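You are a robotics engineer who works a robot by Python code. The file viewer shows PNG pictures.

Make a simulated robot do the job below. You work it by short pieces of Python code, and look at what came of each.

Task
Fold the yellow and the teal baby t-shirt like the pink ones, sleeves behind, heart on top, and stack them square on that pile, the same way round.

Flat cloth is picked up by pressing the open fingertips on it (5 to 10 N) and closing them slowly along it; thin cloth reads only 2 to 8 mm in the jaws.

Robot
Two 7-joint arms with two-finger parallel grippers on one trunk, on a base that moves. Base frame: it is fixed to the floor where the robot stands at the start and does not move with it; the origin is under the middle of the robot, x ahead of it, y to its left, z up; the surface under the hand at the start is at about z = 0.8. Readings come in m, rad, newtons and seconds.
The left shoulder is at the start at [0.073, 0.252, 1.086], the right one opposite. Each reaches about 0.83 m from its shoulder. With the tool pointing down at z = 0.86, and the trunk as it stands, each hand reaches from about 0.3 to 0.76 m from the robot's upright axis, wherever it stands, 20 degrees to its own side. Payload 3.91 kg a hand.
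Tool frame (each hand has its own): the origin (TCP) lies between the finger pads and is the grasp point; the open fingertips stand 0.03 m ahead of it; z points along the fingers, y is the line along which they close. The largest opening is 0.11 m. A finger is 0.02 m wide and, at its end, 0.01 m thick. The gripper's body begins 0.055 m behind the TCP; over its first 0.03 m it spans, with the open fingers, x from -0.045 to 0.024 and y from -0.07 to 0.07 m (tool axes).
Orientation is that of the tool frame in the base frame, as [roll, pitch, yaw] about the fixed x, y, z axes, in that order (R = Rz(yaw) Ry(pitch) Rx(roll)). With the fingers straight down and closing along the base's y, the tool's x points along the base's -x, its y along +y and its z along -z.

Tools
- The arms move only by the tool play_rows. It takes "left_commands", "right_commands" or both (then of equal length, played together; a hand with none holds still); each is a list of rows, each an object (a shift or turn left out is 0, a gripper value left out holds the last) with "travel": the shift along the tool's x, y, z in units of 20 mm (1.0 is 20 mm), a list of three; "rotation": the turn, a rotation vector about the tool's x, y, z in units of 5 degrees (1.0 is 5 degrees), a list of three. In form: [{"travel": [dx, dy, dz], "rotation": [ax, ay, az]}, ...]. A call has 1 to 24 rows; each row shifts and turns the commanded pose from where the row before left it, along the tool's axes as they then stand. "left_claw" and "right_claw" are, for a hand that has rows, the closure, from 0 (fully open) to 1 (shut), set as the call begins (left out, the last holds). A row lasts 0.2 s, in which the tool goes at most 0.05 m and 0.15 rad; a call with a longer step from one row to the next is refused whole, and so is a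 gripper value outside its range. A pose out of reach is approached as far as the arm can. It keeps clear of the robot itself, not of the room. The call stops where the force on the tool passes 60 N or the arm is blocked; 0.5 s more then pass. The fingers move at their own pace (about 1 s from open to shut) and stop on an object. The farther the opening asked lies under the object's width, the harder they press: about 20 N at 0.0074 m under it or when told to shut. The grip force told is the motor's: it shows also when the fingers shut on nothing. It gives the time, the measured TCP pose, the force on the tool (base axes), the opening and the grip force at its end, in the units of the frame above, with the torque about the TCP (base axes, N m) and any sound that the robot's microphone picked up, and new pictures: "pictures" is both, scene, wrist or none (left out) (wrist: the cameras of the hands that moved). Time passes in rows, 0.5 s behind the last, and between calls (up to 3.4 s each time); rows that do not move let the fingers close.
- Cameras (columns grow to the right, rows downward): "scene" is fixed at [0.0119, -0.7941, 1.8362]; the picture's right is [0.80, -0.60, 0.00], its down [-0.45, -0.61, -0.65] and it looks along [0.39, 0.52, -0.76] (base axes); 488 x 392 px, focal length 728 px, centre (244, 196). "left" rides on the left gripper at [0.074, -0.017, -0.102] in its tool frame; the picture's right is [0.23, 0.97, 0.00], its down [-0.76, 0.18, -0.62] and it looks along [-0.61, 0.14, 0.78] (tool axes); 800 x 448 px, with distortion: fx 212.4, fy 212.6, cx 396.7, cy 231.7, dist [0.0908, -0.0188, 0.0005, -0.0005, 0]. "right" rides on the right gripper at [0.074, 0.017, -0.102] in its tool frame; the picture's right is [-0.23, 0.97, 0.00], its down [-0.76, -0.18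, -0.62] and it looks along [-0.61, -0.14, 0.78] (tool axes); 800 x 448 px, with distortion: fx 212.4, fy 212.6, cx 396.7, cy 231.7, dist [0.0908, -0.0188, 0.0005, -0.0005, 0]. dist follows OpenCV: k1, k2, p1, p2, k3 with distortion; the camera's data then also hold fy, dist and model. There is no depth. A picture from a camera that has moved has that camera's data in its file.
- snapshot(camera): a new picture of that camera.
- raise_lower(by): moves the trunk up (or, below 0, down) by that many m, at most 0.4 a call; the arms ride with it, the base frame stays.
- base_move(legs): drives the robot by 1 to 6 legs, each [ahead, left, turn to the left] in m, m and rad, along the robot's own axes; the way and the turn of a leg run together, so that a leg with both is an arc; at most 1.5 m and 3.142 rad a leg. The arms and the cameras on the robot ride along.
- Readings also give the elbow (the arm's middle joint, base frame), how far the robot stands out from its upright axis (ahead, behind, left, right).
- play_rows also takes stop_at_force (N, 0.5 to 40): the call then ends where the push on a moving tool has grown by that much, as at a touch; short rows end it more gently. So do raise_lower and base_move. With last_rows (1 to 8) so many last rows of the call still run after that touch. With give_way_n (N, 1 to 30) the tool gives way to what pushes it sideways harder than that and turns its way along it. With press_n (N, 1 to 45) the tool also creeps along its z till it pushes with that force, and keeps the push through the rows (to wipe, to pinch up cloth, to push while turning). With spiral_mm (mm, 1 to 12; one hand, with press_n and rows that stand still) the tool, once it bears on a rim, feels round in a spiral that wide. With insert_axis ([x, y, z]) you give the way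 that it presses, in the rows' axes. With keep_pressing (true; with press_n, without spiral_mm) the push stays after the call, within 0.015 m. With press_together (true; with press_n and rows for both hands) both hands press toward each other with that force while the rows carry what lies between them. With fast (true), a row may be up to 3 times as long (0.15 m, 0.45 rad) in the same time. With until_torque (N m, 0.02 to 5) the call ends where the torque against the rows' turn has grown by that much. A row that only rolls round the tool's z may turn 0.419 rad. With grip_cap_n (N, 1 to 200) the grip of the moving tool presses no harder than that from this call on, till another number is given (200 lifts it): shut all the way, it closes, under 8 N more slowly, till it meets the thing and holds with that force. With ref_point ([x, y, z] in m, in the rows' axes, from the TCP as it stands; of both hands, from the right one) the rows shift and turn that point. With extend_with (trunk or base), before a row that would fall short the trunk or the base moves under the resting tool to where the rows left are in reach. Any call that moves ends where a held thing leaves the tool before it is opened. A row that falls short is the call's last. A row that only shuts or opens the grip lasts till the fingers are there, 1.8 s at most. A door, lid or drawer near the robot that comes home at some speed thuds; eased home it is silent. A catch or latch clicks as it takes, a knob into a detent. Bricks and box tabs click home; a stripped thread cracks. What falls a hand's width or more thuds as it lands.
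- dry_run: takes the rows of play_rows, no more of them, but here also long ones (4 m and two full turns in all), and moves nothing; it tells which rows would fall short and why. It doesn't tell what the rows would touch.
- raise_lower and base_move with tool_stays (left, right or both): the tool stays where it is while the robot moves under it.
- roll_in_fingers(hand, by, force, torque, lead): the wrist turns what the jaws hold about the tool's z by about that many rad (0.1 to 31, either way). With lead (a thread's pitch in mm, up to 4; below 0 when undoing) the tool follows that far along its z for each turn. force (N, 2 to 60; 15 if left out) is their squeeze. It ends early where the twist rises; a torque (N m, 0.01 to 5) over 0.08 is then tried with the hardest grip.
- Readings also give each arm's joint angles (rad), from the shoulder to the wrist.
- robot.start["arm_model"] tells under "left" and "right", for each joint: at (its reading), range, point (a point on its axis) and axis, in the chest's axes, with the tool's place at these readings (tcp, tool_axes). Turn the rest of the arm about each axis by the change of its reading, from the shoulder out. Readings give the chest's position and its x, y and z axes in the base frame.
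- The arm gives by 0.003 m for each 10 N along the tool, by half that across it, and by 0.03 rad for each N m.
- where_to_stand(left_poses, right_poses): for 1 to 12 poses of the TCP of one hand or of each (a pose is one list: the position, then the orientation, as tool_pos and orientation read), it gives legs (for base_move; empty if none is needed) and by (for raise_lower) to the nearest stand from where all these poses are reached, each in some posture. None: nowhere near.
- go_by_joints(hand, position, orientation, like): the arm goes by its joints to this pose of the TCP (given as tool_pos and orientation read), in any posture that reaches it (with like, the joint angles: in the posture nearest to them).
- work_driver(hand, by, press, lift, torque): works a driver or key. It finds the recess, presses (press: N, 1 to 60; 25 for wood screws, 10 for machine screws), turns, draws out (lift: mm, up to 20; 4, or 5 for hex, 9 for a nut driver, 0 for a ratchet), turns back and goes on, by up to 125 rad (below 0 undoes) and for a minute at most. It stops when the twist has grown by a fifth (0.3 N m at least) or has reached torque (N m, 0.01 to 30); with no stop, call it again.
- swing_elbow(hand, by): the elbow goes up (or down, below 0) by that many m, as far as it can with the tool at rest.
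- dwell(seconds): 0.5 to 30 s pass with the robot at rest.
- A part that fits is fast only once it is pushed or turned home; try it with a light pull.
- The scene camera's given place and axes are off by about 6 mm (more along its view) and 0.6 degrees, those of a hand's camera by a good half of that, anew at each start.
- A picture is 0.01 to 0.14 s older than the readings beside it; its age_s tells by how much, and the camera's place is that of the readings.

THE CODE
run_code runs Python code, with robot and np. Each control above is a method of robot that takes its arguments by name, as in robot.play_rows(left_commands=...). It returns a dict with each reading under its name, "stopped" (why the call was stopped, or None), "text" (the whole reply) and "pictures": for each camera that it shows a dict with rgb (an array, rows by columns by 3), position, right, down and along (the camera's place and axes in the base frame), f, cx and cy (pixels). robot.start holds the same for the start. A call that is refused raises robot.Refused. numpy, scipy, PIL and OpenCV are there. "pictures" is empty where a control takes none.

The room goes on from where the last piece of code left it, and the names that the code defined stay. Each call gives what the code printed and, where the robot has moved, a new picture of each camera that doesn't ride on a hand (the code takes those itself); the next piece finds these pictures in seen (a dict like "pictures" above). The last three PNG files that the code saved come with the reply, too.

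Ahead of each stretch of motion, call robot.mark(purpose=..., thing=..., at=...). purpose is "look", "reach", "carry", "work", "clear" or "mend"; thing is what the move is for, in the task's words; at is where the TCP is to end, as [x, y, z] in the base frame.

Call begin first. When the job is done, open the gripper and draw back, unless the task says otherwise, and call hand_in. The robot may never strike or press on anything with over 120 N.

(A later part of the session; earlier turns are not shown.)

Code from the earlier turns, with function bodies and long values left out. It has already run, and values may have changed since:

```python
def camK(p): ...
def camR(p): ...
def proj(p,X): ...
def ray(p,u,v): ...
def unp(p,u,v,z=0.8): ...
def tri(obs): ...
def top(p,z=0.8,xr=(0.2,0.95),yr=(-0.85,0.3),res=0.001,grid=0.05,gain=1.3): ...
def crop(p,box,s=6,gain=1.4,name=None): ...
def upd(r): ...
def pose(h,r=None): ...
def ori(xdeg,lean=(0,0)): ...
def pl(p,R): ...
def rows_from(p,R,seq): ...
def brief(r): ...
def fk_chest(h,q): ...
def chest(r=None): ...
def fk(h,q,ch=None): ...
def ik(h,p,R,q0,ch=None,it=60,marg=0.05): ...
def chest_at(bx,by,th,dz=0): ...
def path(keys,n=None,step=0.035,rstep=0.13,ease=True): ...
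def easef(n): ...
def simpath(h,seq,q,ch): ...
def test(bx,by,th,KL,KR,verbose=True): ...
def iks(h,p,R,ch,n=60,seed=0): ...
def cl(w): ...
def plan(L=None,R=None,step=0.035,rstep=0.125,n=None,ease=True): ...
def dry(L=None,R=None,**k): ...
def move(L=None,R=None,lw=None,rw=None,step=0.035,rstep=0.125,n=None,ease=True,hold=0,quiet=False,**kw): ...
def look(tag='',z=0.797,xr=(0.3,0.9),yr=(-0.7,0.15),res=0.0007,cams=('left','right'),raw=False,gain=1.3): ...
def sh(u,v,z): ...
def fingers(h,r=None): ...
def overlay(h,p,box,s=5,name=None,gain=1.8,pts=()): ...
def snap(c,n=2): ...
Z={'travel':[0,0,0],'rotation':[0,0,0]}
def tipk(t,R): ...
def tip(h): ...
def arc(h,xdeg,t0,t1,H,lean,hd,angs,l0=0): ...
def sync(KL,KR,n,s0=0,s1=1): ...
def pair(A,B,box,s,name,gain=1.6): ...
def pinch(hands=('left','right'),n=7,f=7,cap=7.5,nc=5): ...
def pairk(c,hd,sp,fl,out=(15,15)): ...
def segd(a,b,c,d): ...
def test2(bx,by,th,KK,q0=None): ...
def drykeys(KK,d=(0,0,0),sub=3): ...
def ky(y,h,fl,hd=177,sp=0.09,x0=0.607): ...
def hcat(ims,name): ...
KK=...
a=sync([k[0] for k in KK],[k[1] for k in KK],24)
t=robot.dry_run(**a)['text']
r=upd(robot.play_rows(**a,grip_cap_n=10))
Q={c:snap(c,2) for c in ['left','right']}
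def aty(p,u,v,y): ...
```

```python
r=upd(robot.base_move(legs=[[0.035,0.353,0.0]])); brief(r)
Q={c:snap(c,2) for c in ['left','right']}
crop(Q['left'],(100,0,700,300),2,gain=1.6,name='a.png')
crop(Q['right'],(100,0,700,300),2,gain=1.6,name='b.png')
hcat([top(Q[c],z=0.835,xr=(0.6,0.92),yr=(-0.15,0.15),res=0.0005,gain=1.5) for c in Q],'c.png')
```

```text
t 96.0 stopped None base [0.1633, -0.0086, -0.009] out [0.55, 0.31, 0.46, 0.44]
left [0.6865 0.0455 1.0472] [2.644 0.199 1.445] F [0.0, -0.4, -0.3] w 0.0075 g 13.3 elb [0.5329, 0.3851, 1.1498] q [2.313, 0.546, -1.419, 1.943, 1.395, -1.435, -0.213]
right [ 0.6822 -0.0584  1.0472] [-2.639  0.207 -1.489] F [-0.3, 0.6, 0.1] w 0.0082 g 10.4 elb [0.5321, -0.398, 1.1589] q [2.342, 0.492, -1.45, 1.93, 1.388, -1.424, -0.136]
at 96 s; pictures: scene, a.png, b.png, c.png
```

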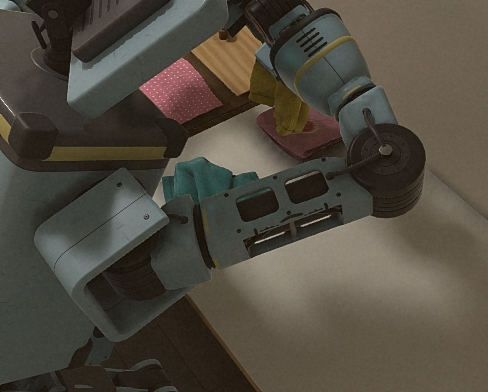

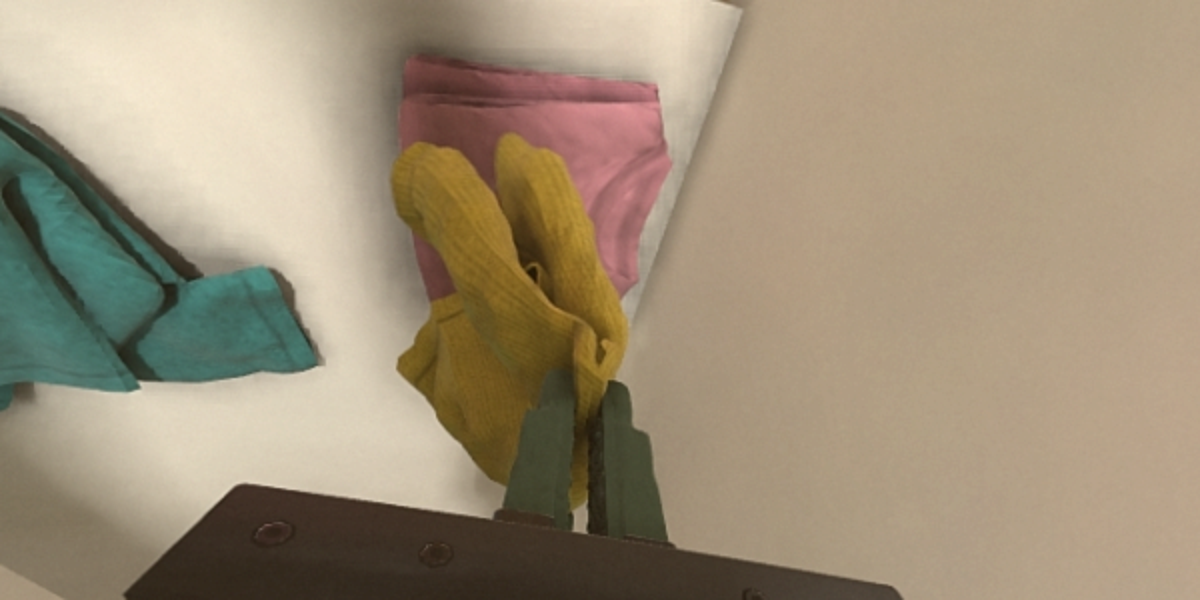

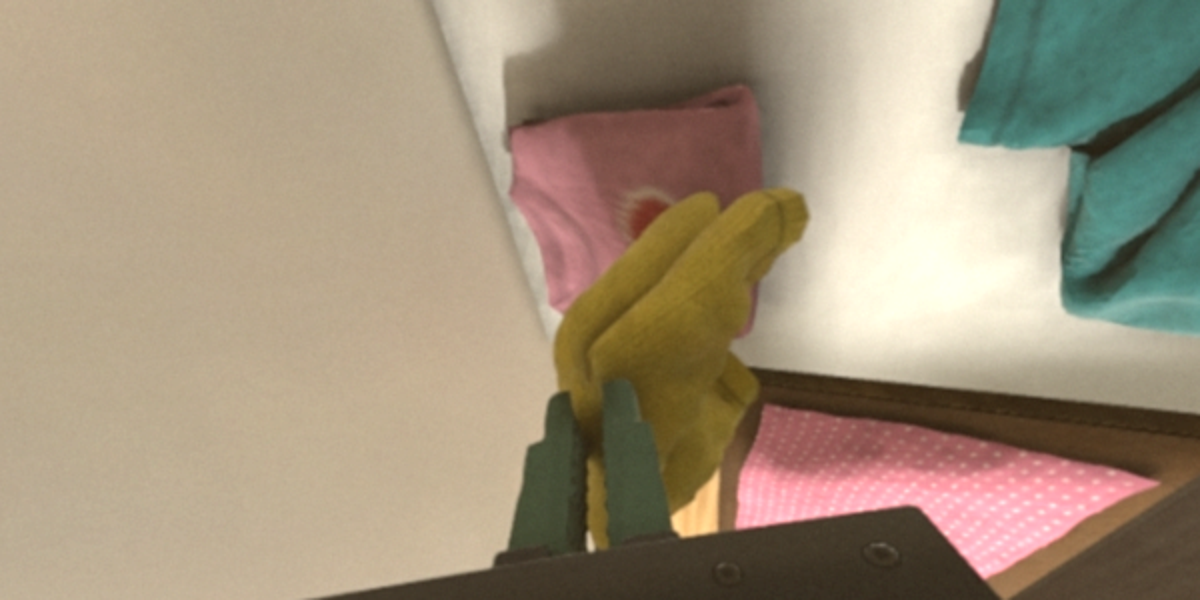

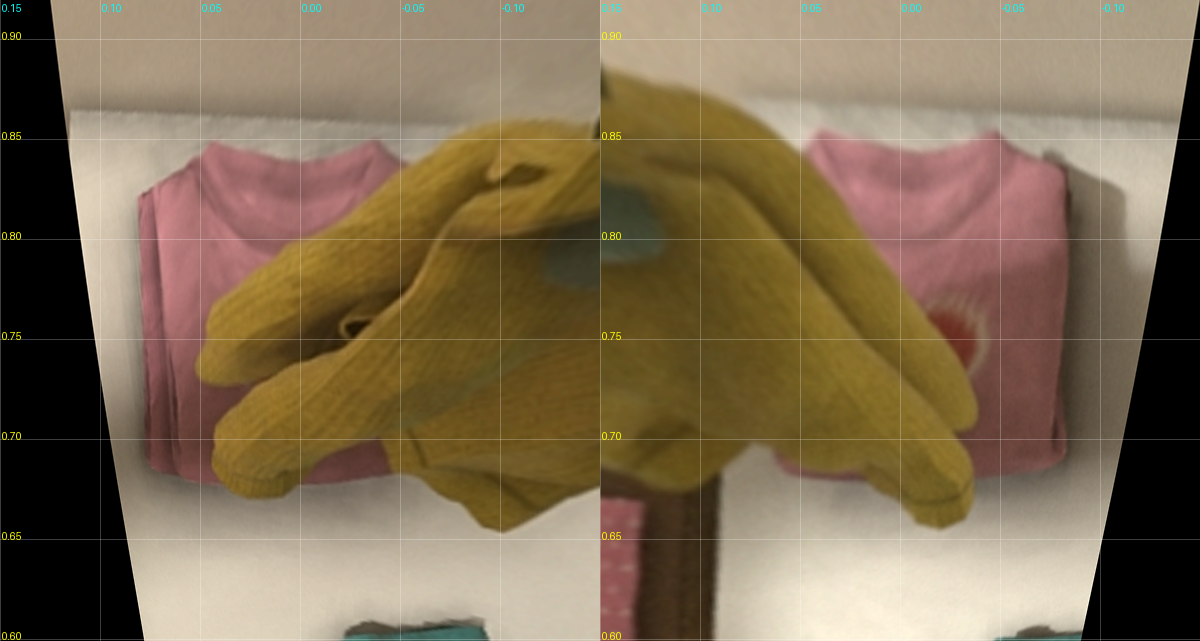

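```python
print('collar L',tri([(Q['left'],435,81),(Q['right'],376,153)]),'collar R',tri([(Q['left'],418.5,140),(Q['right'],355,96)]))
print('wall',unp(Q['left'],470,6,0.798),unp(Q['left'],430,130,0.798),unp(Q['right'],325,20,0.802),unp(Q['right'],370,160,0.802))
def kp(x,z,fl,y=None,hd=88.5): return pairk([x,(-0.004-0.026*(x-0.76)) if y is None else y,z],hd,0.09,fl,(13,13))
KK=[kp(0.77,1.025,33),kp(0.835,1.015,38),kp(0.856,0.99,41),kp(0.858,0.966,42)]
a=sync([k[0] for k in KK],[k[1] for k in KK],14); t=robot.dry_run(**a)['text']; print(t)
if 'every row' in t:
    r=upd(robot.play_rows(**a)); brief(r)
Q={c:snap(c,2) for c in ['left','right','scene']}
crop(Q['left'],(200,20,480,280),4,gain=1.8,name='a.png')
crop(Q['right'],(320,20,600,280),4,gain=1.8,name='b.png')
crop(Q['scene'],(240,0,420,180),5,gain=1.8,name='c.png')
```

```text
collar L (array([0.85244527, 0.04318597, 0.83169693]), [0.0018174416586369604, 0.0018174416586367868]) collar R (array([ 0.85923562, -0.04458971,  0.8249681 ]), [0.0013114858789730639, 0.0013114858789733525])
wall [0.89424469 0.10981223 0.798     ] [ 0.89693767 -0.04302962  0.798     ] [ 0.88357019 -0.12016308  0.802     ] [0.90103271 0.08246619 0.802     ]
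every row is in reach
t 101.1 stopped None base [0.1634, -0.0084, -0.009] out [0.71, 0.31, 0.43, 0.41]
left [0.8396 0.0467 0.9876] [2.398 0.173 1.396] F [-0.2, 0.0, -0.3] w 0.0073 g 13.1 elb [0.553, 0.3528, 1.1] q [2.147, 0.442, -1.51, 1.538, 1.054, -1.108, -0.461]
right [ 0.8368 -0.0572  0.9874] [-2.395  0.171 -1.442] F [0.0, 0.2, 0.1] w 0.0082 g 10.3 elb [0.553, -0.3619, 1.109] q [2.178, 0.379, -1.555, 1.513, 1.037, -1.117, -0.375]
at 101 s; pictures: scene, a.png, b.png, c.png
```

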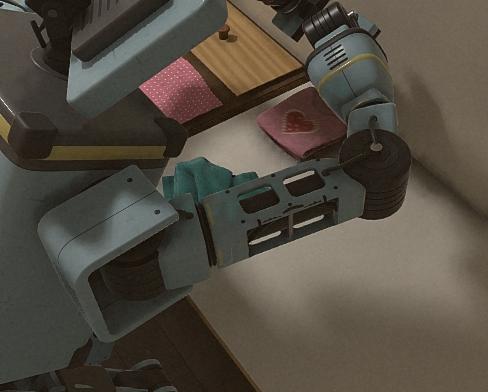

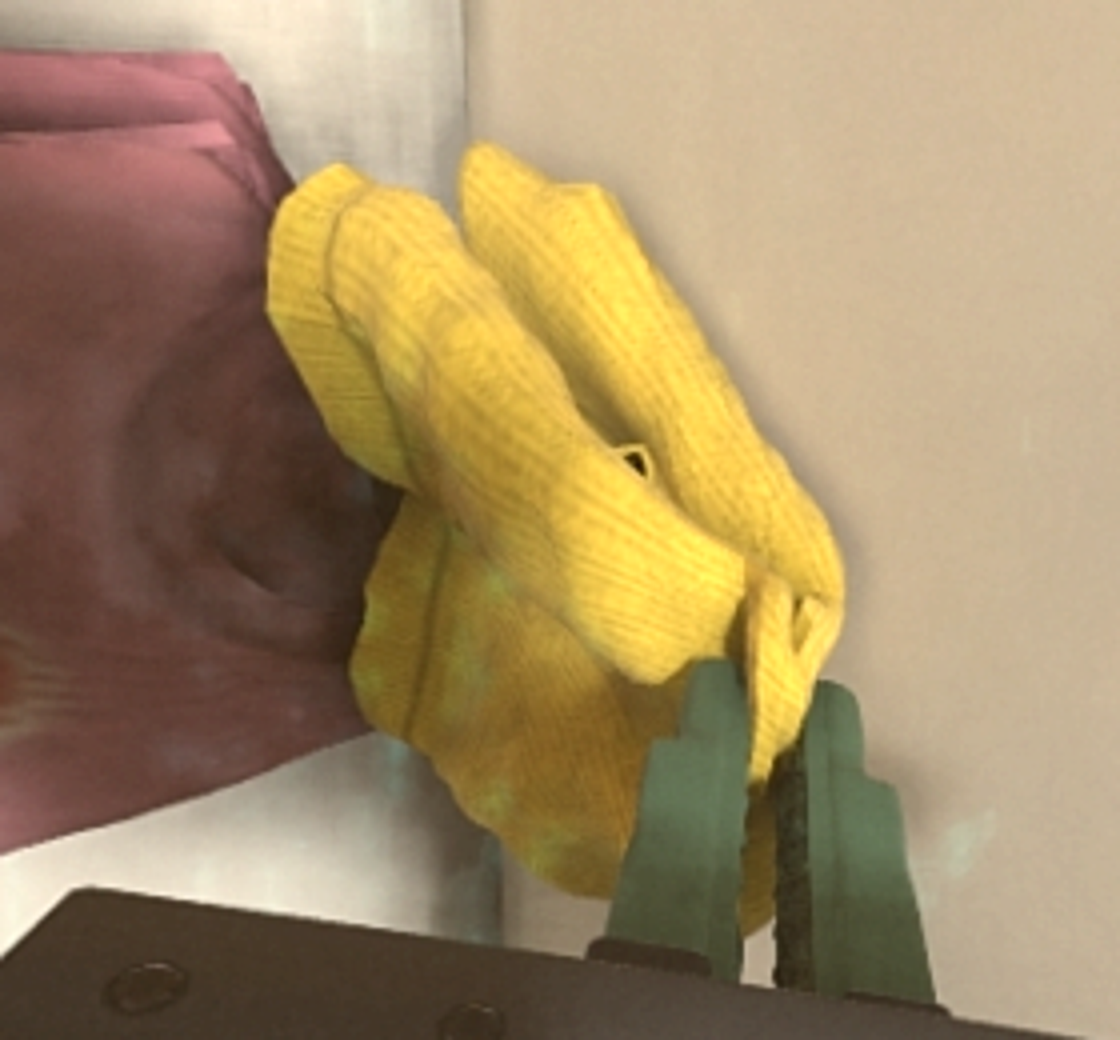

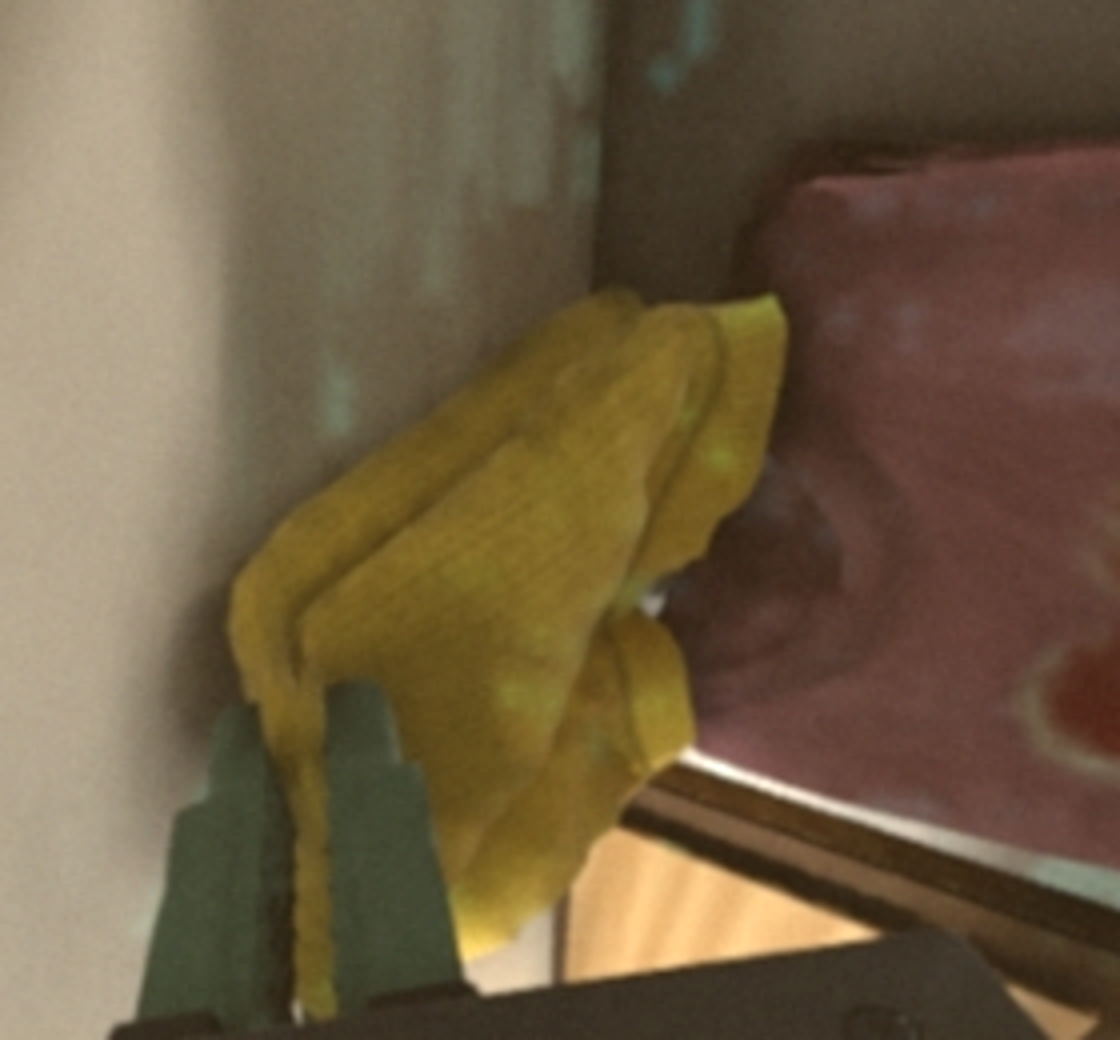

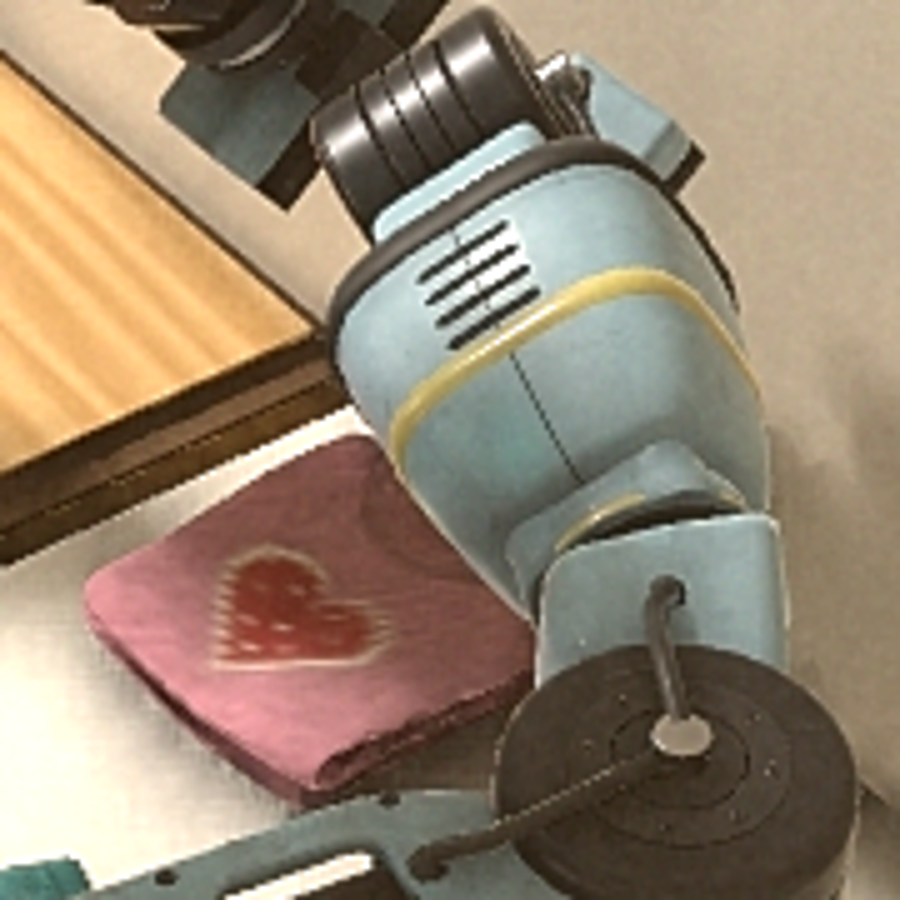

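```python
print('right hem',tri([(Q['left'],290,195),(Q['right'],514.5,94)]))
for uv in [(267.5,80),(267.5,95),(280,63)]:
    print('left hem',tri([(Q['left'],)+uv,(Q['right'],493,206)]))
print('mid',tri([(Q['left'],302,142),(Q['right'],474,173)]))
print(tip('left'),tip('right'))
for X in [[0.82,0.06,0.833],[0.82,-0.07,0.833],[0.84,0,0.83]]: print(proj(Q['left'],X),proj(Q['right'],X))
```

```text
right hem (array([ 0.8316977 , -0.06269705,  0.83259502]), [0.002406984110073378, 0.002406984110073281])
left hem (array([0.83380764, 0.0597623 , 0.83985181]), [0.0004250000779598523, 0.0004250000779598798])
left hem (array([0.83053647, 0.05266838, 0.84609258]), [0.001467573134431993, 0.0014675731344319471])
left hem (array([0.84160997, 0.06847998, 0.83353787]), [0.004871423903296061, 0.004871423903296102])
mid (array([0.85304303, 0.01015028, 0.84568553]), [0.004363890805504264, 0.004363890805504298])
[0.85893762 0.03942516 0.96584837] [ 0.85652421 -0.05086702  0.96570095]
[242.9683404  75.258262 ] [507.55222286 205.92047729]
[283.43560406 202.39470349] [536.86105373  82.91052465]
[287.94220412 145.2417979 ] [498.01817182 158.79886873]
at 101 s; pictures: none, as the robot has not moved
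```

```python
KK=[kp(0.852,0.957,43),kp(0.83,0.954,44),kp(0.805,0.951,45),kp(0.78,0.943,46)]
a=sync([k[0] for k in KK],[k[1] for k in KK],10)
r=upd(robot.play_rows(**a)); brief(r)
Q={c:snap(c,2) for c in ['left','right']}
crop(Q['left'],(220,20,500,280),4,gain=1.8,name='a.png')
crop(Q['right'],(300,20,580,280),4,gain=1.8,name='b.png')
```

```text
t 103.4 stopped None base [0.1634, -0.0084, -0.009] out [0.63, 0.31, 0.46, 0.44]
left [0.7607 0.0475 0.9628] [2.33  0.154 1.379] F [0.1, 0.0, -0.3] w 0.0073 g 13.1 elb [0.5391, 0.3883, 1.086] q [2.108, 0.559, -1.548, 1.918, 0.838, -1.201, -0.19]
right [ 0.7579 -0.056   0.9633] [-2.328  0.154 -1.433] F [0.0, 0.8, 0.5] w 0.0082 g 10.0 elb [0.5429, -0.3931, 1.098] q [2.155, 0.478, -1.602, 1.888, 0.831, -1.229, -0.089]
at 104 s; pictures: scene, a.png, b.png
```

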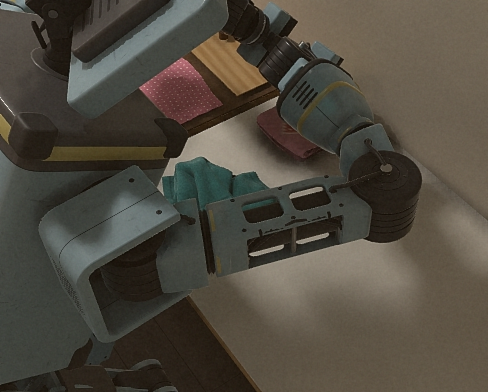

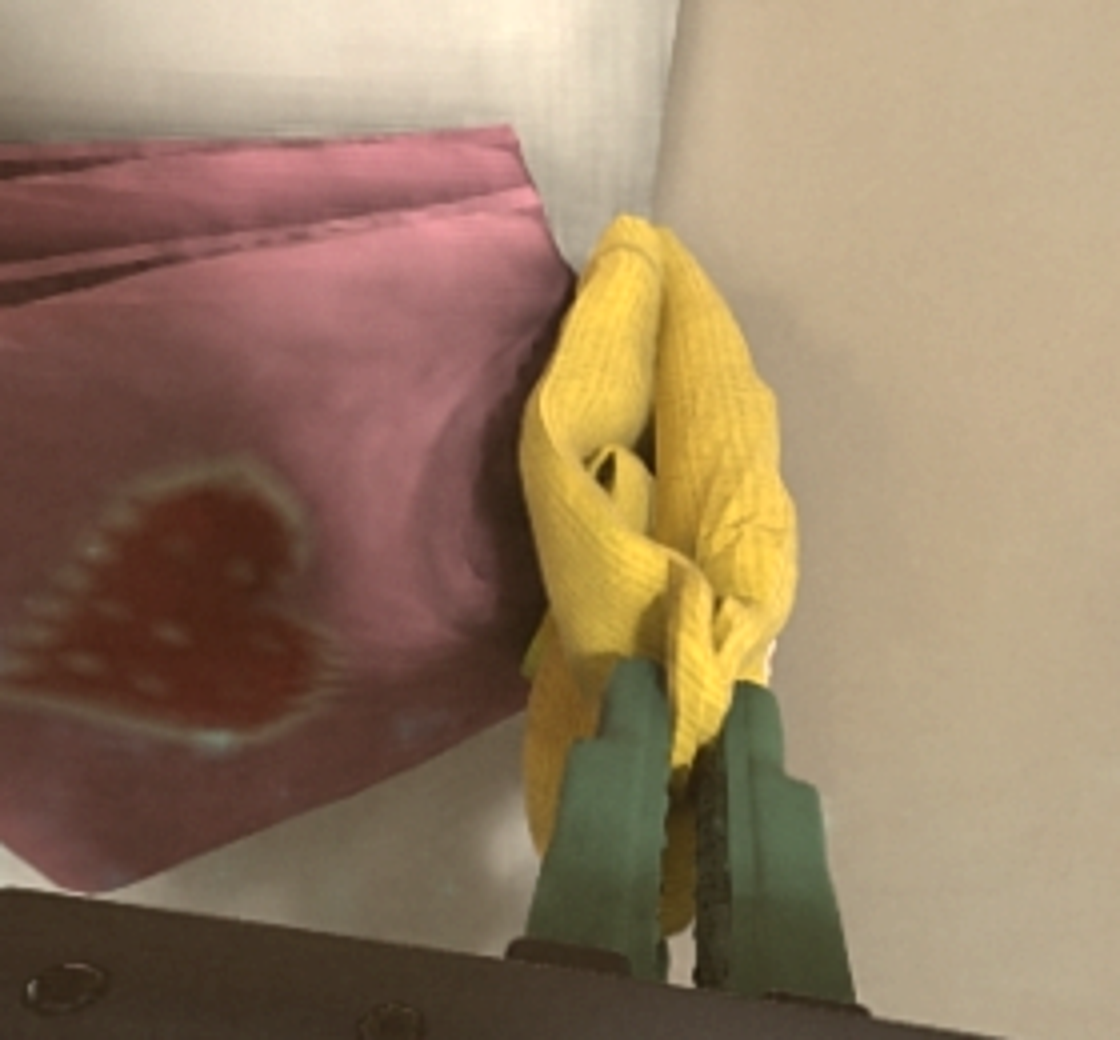

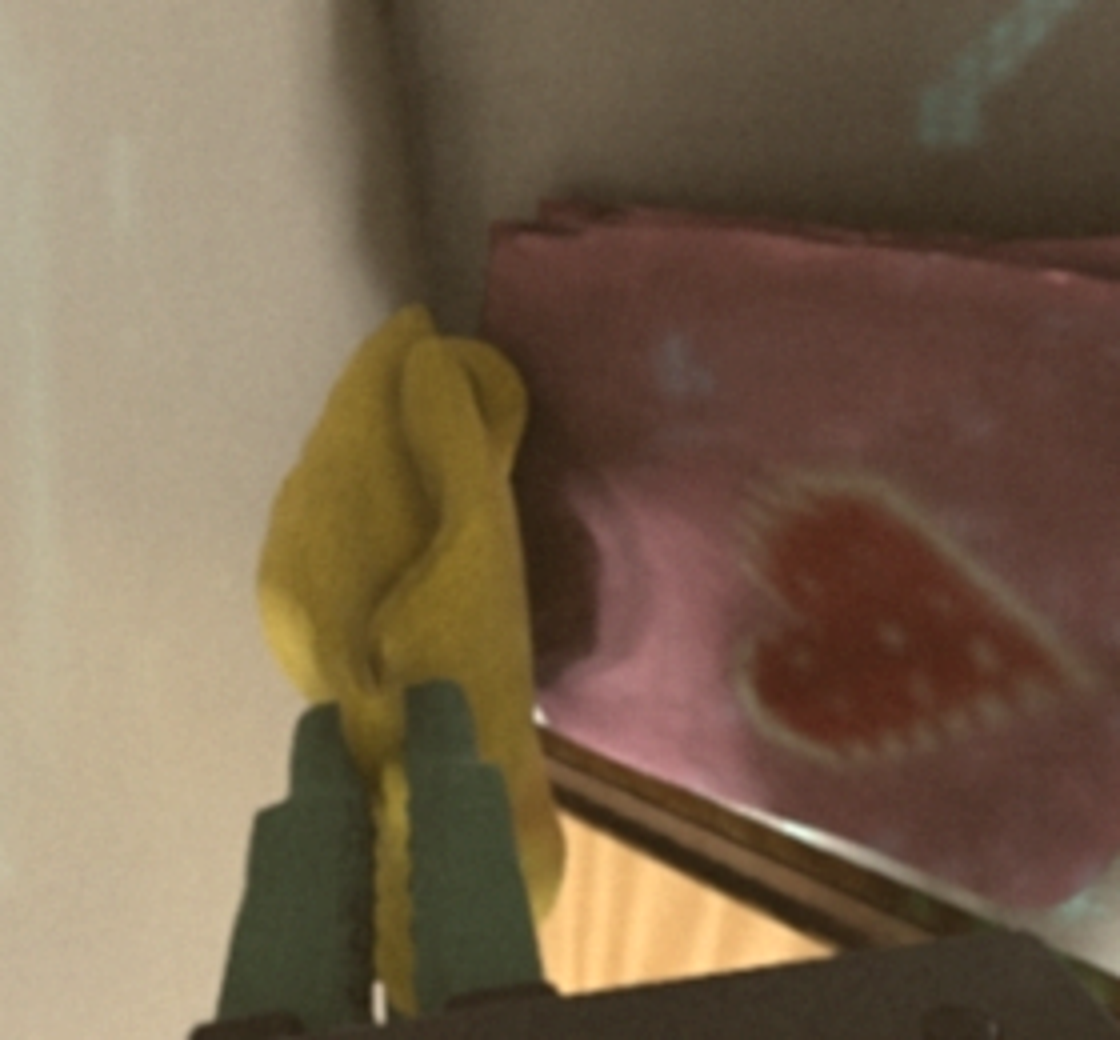

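```python
KK=[kp(0.76,0.944,47,hd=85),kp(0.742,0.942,47,hd=82),kp(0.728,0.93,48,hd=83)]
a=sync([k[0] for k in KK],[k[1] for k in KK],7)
r=upd(robot.play_rows(**a)); brief(r)
Q={c:snap(c,3) for c in ['left','right']}
crop(Q['left'],(240,20,520,280),4,gain=1.8,name='a.png')
crop(Q['right'],(280,20,560,280),4,gain=2.2,name='b.png')
```

```text
t 106.1 stopped None base [0.1634, -0.0084, -0.009] out [0.58, 0.31, 0.49, 0.43]
left [0.7122 0.0513 0.9494] [2.288 0.147 1.274] F [-0.1, 0.1, -0.3] w 0.0073 g 13.0 elb [0.5239, 0.414, 1.0759] q [2.077, 0.646, -1.578, 2.121, 0.74, -1.183, -0.15]
right [ 0.7004 -0.0509  0.95  ] [-2.293  0.148 -1.524] F [0.4, 0.4, -0.2] w 0.008 g 9.7 elb [0.547, -0.3838, 1.094] q [2.143, 0.45, -1.642, 2.087, 0.71, -1.438, 0.169]
at 107 s; pictures: scene, a.png, b.png
```

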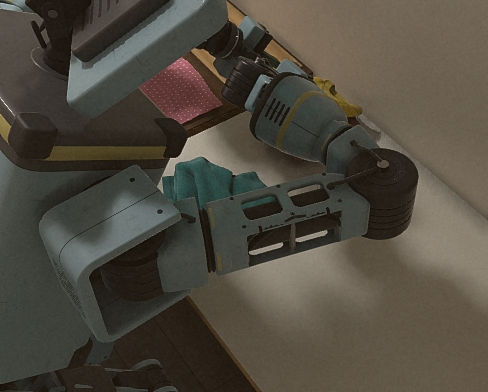

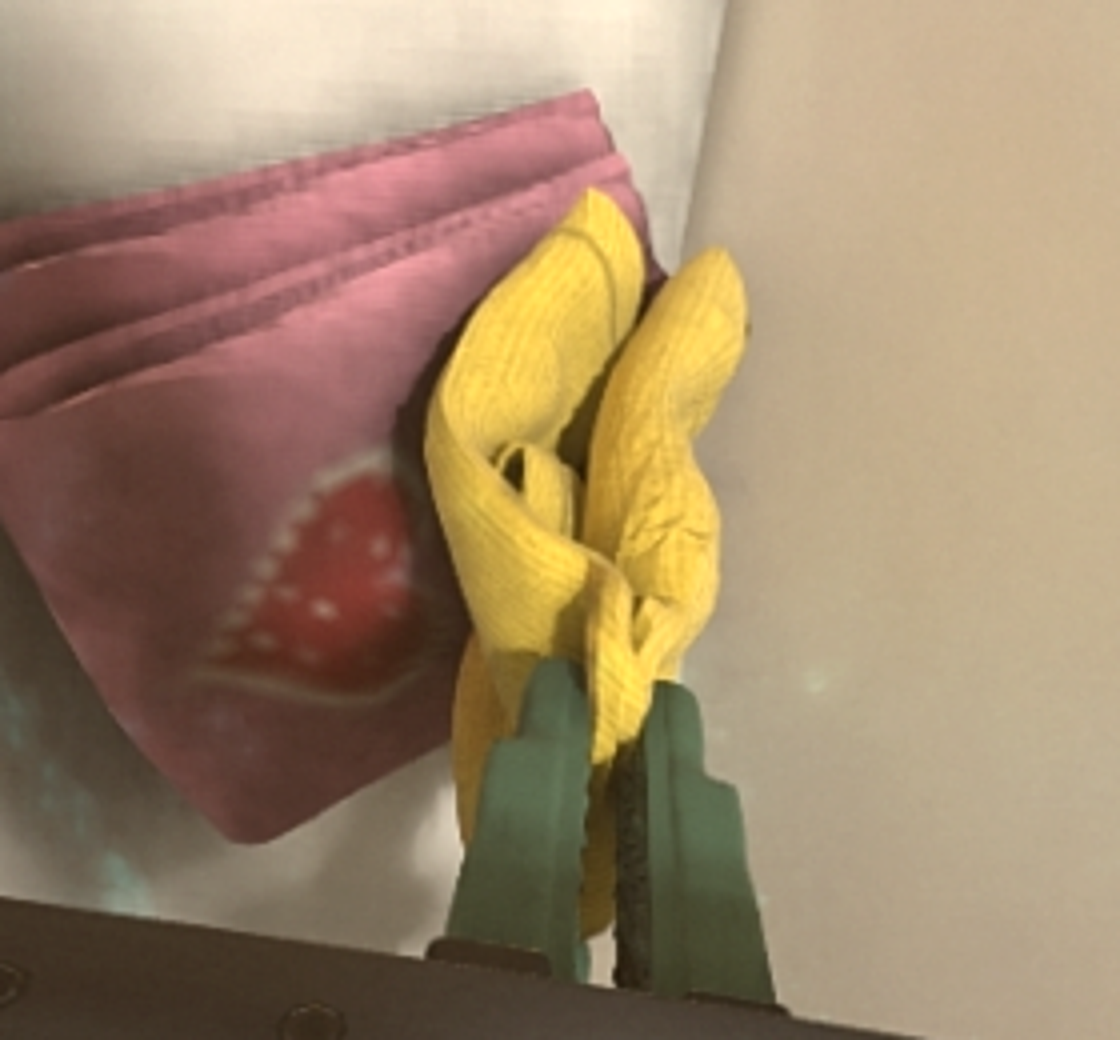

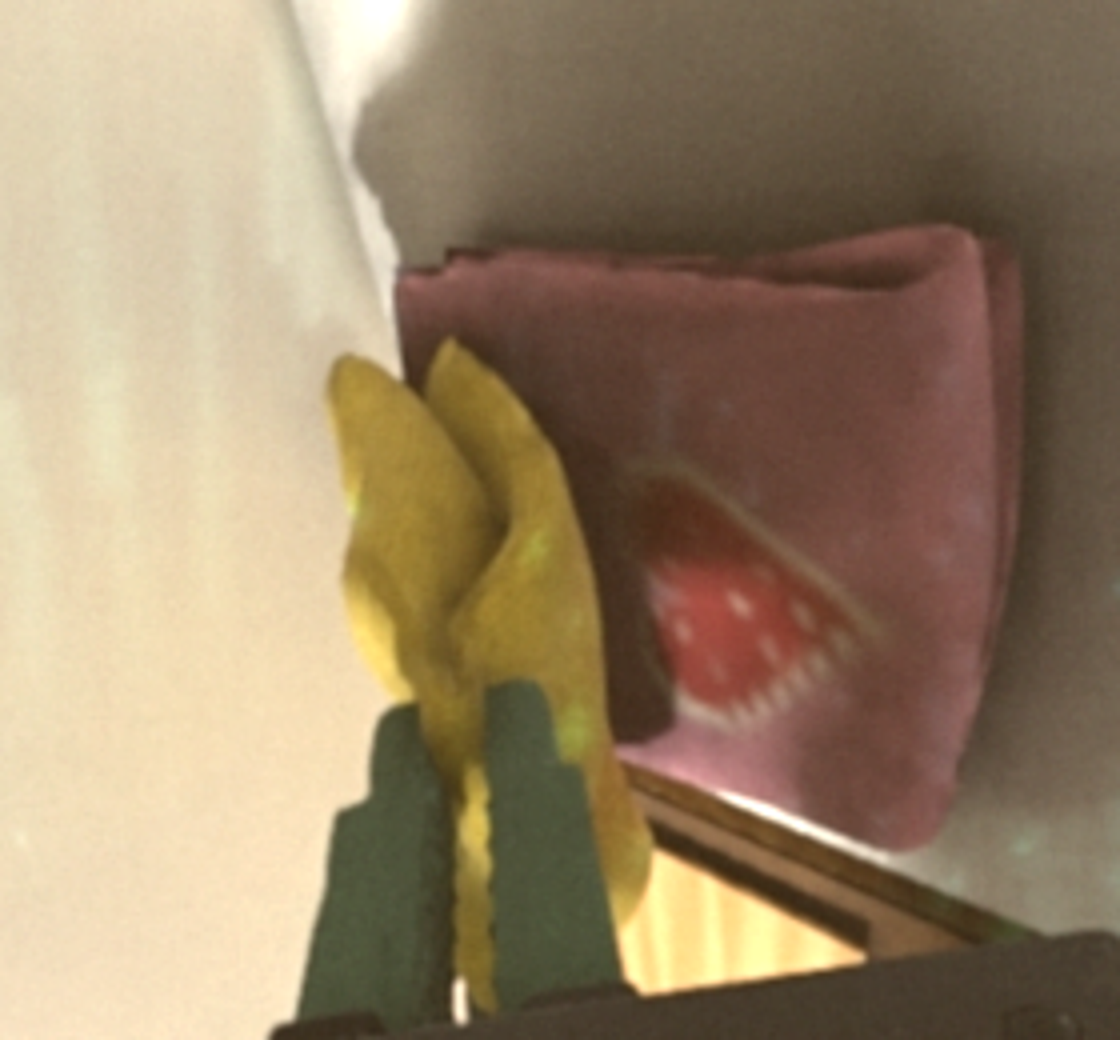

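```python
print('hem L',unp(Q['left'],387.5,67.5,0.836),'pink sh L',unp(Q['left'],396.5,62,0.828),'yellow sh L',unp(Q['left'],420.5,82.5,0.85))
print('hem R',unp(Q['right'],393,105,0.836),'pink sh R',unp(Q['right'],379.5,90,0.830),'yellow sh R',unp(Q['right'],365,109,0.85))
print('pink near corners',unp(Q['left'],240,124,0.835),unp(Q['right'],521,78,0.835),unp(Q['right'],510,231,0.835),unp(Q['left'],302,230,0.835))
hcat([top(Q[c],z=0.835,xr=(0.62,0.92),yr=(-0.15,0.15),res=0.0005,gain=1.8) for c in Q],'c.png')
```

```text
hem L [0.81412802 0.07105816 0.836     ] pink sh L [0.83332593 0.06912106 0.828     ] yellow sh L [0.84644251 0.05894718 0.85      ]
hem R [ 0.81724147 -0.06948416  0.836     ] pink sh R [ 0.84040877 -0.08118289  0.83      ] yellow sh R [ 0.84960278 -0.07127263  0.85      ]
pink near corners [0.68667753 0.05947592 0.835     ] [ 0.690813  -0.0833678  0.835    ] [0.68681907 0.05691491 0.835     ] [ 0.69431443 -0.07159814  0.835     ]
at 107 s; pictures: c.png
```

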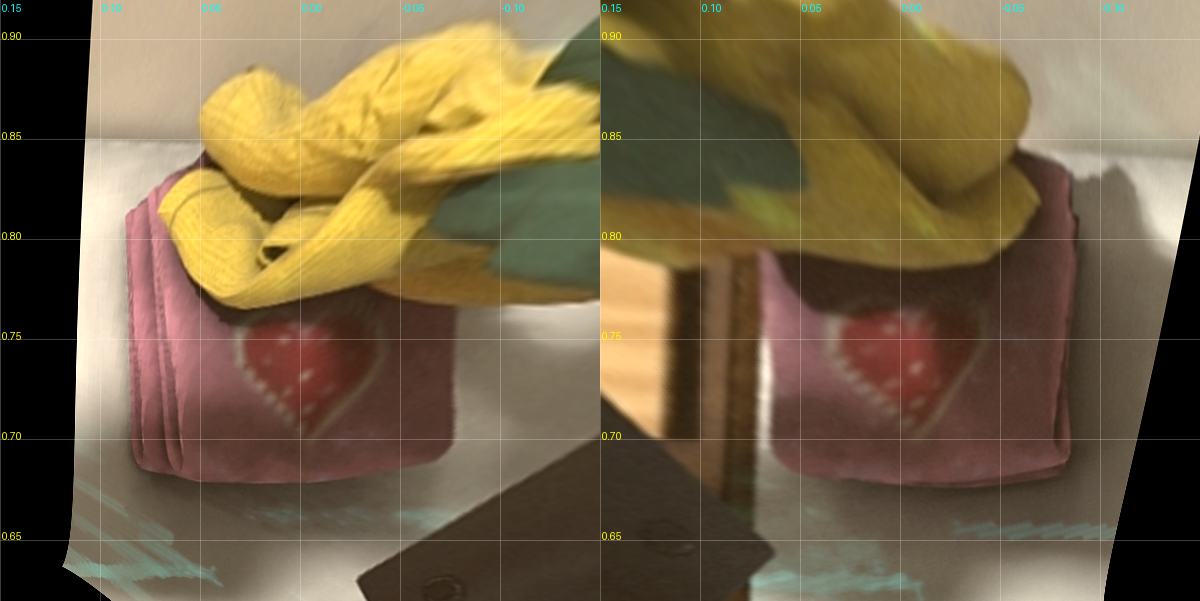

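```python
KK=[kp(0.712,0.91,49,y=-0.005,hd=86),kp(0.697,0.883,50,y=-0.006,hd=88),kp(0.690,0.857,51,y=-0.006,hd=88.5)]
a=sync([k[0] for k in KK],[k[1] for k in KK],9); t=robot.dry_run(**a)['text']; print(t)
if 'every row' in t:
    r=upd(robot.play_rows(**a)); brief(r)
Q={c:snap(c,3) for c in ['left','right']}
crop(Q['left'],(280,20,560,280),4,gain=1.8,name='a.png')
crop(Q['right'],(240,20,520,280),4,gain=2.2,name='b.png')
```

```text
every row is in reach
t 109.1 stopped None base [0.1634, -0.0084, -0.009] out [0.54, 0.31, 0.48, 0.45]
left [0.6692 0.046  0.8758] [2.237 0.143 1.369] F [-0.1, -0.1, 0.7] w 0.0075 g 13.4 elb [0.5269, 0.3989, 1.024] q [1.915, 0.593, -1.691, 2.232, 0.391, -1.349, 0.112]
right [ 0.6656 -0.0571  0.8749] [-2.234  0.143 -1.421] F [0.6, 0.8, 0.4] w 0.0082 g 10.2 elb [0.5382, -0.399, 1.046] q [2.005, 0.497, -1.789, 2.203, 0.407, -1.391, 0.244]
at 109 s; pictures: scene, a.png, b.png
```

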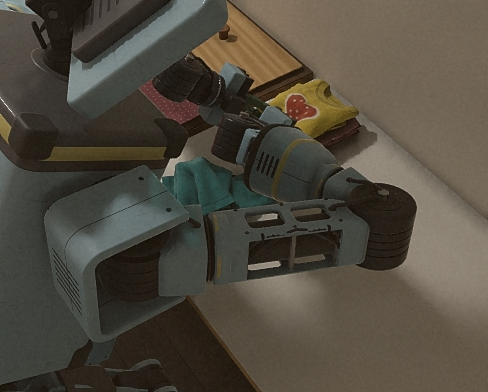

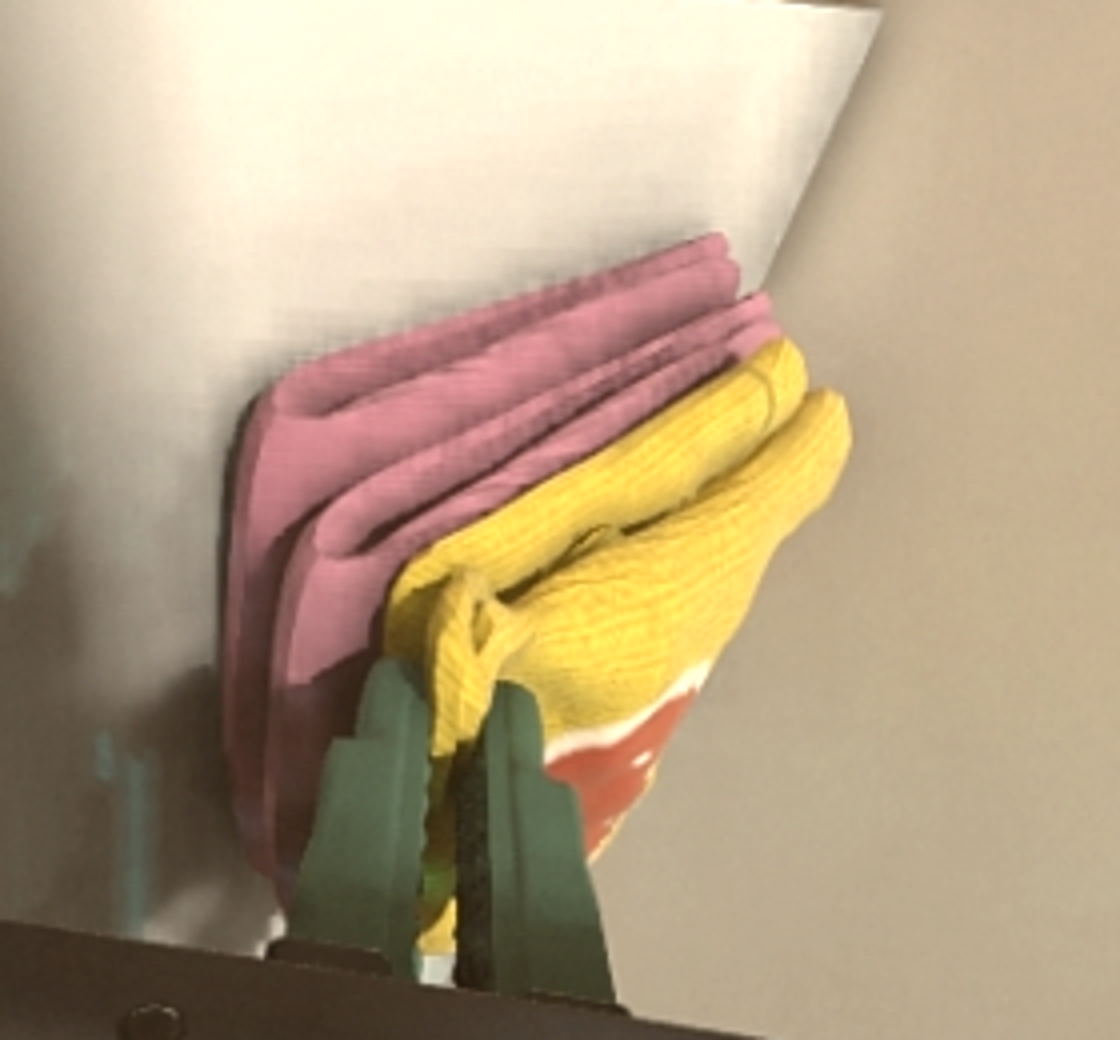

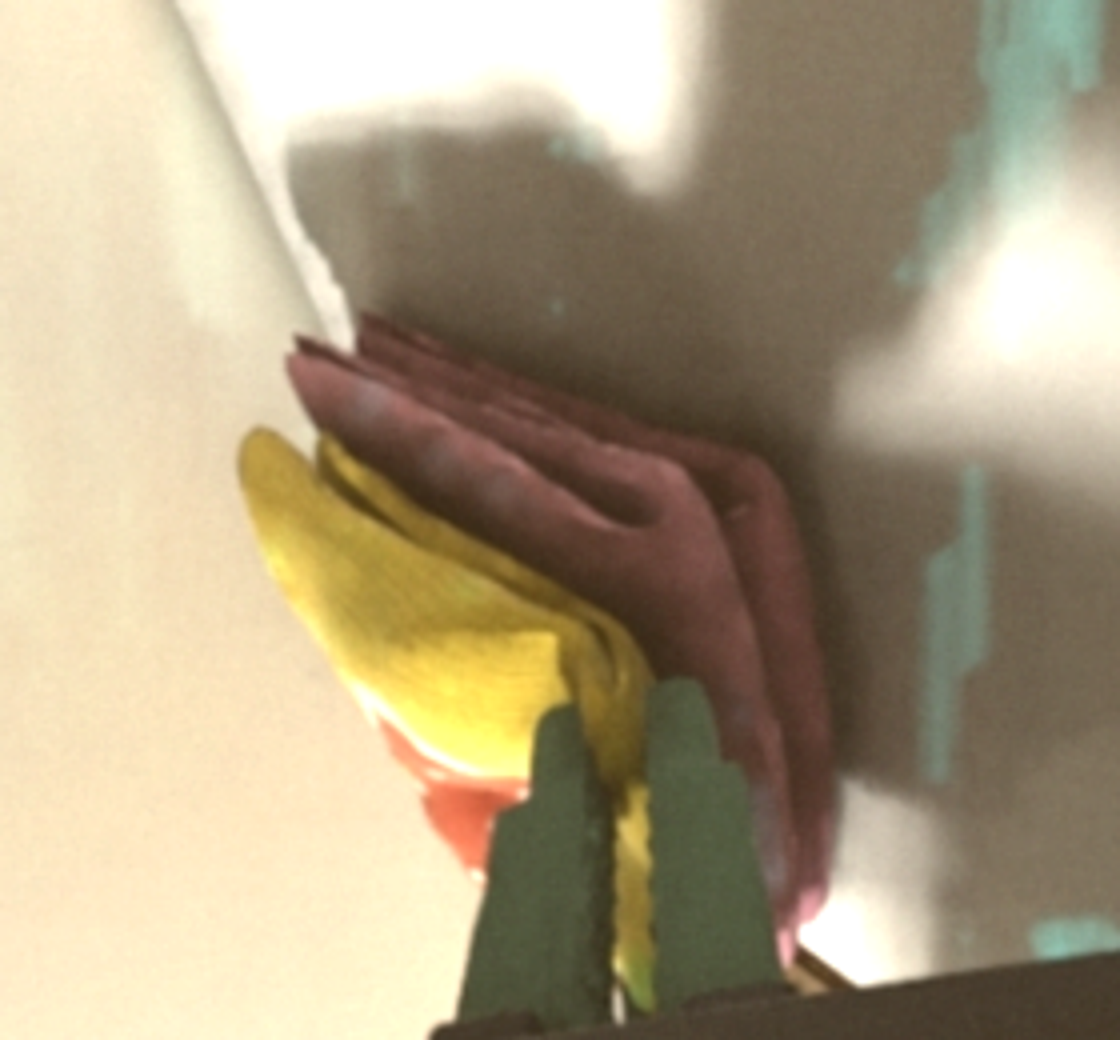

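```python
robot.mark(purpose='clear',thing='folded yellow baby t-shirt',at=[0.55,-0.14,0.99])
r=upd(robot.play_rows(left_commands=[Z]*2,right_commands=[Z]*2,left_claw=cl(0.03),right_claw=cl(0.03)))
KK=[kp(0.672,0.862,48,y=-0.006),kp(0.652,0.872,42,y=-0.006),pairk([0.625,-0.01,0.915],88.5,0.13,28,(11,11)),pairk([0.57,-0.02,0.96],88.5,0.22,8,(5,5))]
a=sync([k[0] for k in KK],[k[1] for k in KK],14); t=robot.dry_run(**a)['text']; print(t)
if 'every row' in t:
    r=upd(robot.play_rows(**a)); brief(r)
Q={c:snap(c,3) for c in ['left','right','scene']}
crop(Q['left'],(200,0,650,280),3,gain=1.8,name='a.png')
crop(Q['right'],(150,0,600,280),3,gain=1.8,name='b.png')
hcat([top(Q[c],z=0.858,xr=(0.62,0.92),yr=(-0.13,0.12),res=0.0005,gain=1.6) for c in Q],'c.png')
```

```text
every row is in reach
t 113.4 stopped None base [0.1634, -0.0084, -0.009] out [0.45, 0.31, 0.49, 0.5]
left [0.5688 0.093  0.9891] [2.999 0.089 1.532] F [0.1, 0.0, 0.0] w 0.0304 g 0.1 elb [0.5229, 0.413, 1.116] q [2.19, 0.639, -1.349, 2.21, 1.646, -1.658, -0.016]
right [ 0.5638 -0.1335  0.9899] [-3.007  0.089 -1.585] F [0.4, 0.4, -0.3] w 0.0301 g 0.1 elb [0.5059, -0.4531, 1.1309] q [2.255, 0.684, -1.412, 2.229, 1.681, -1.609, 0.0]
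at 113 s; pictures: scene, a.png, b.png, c.png
```

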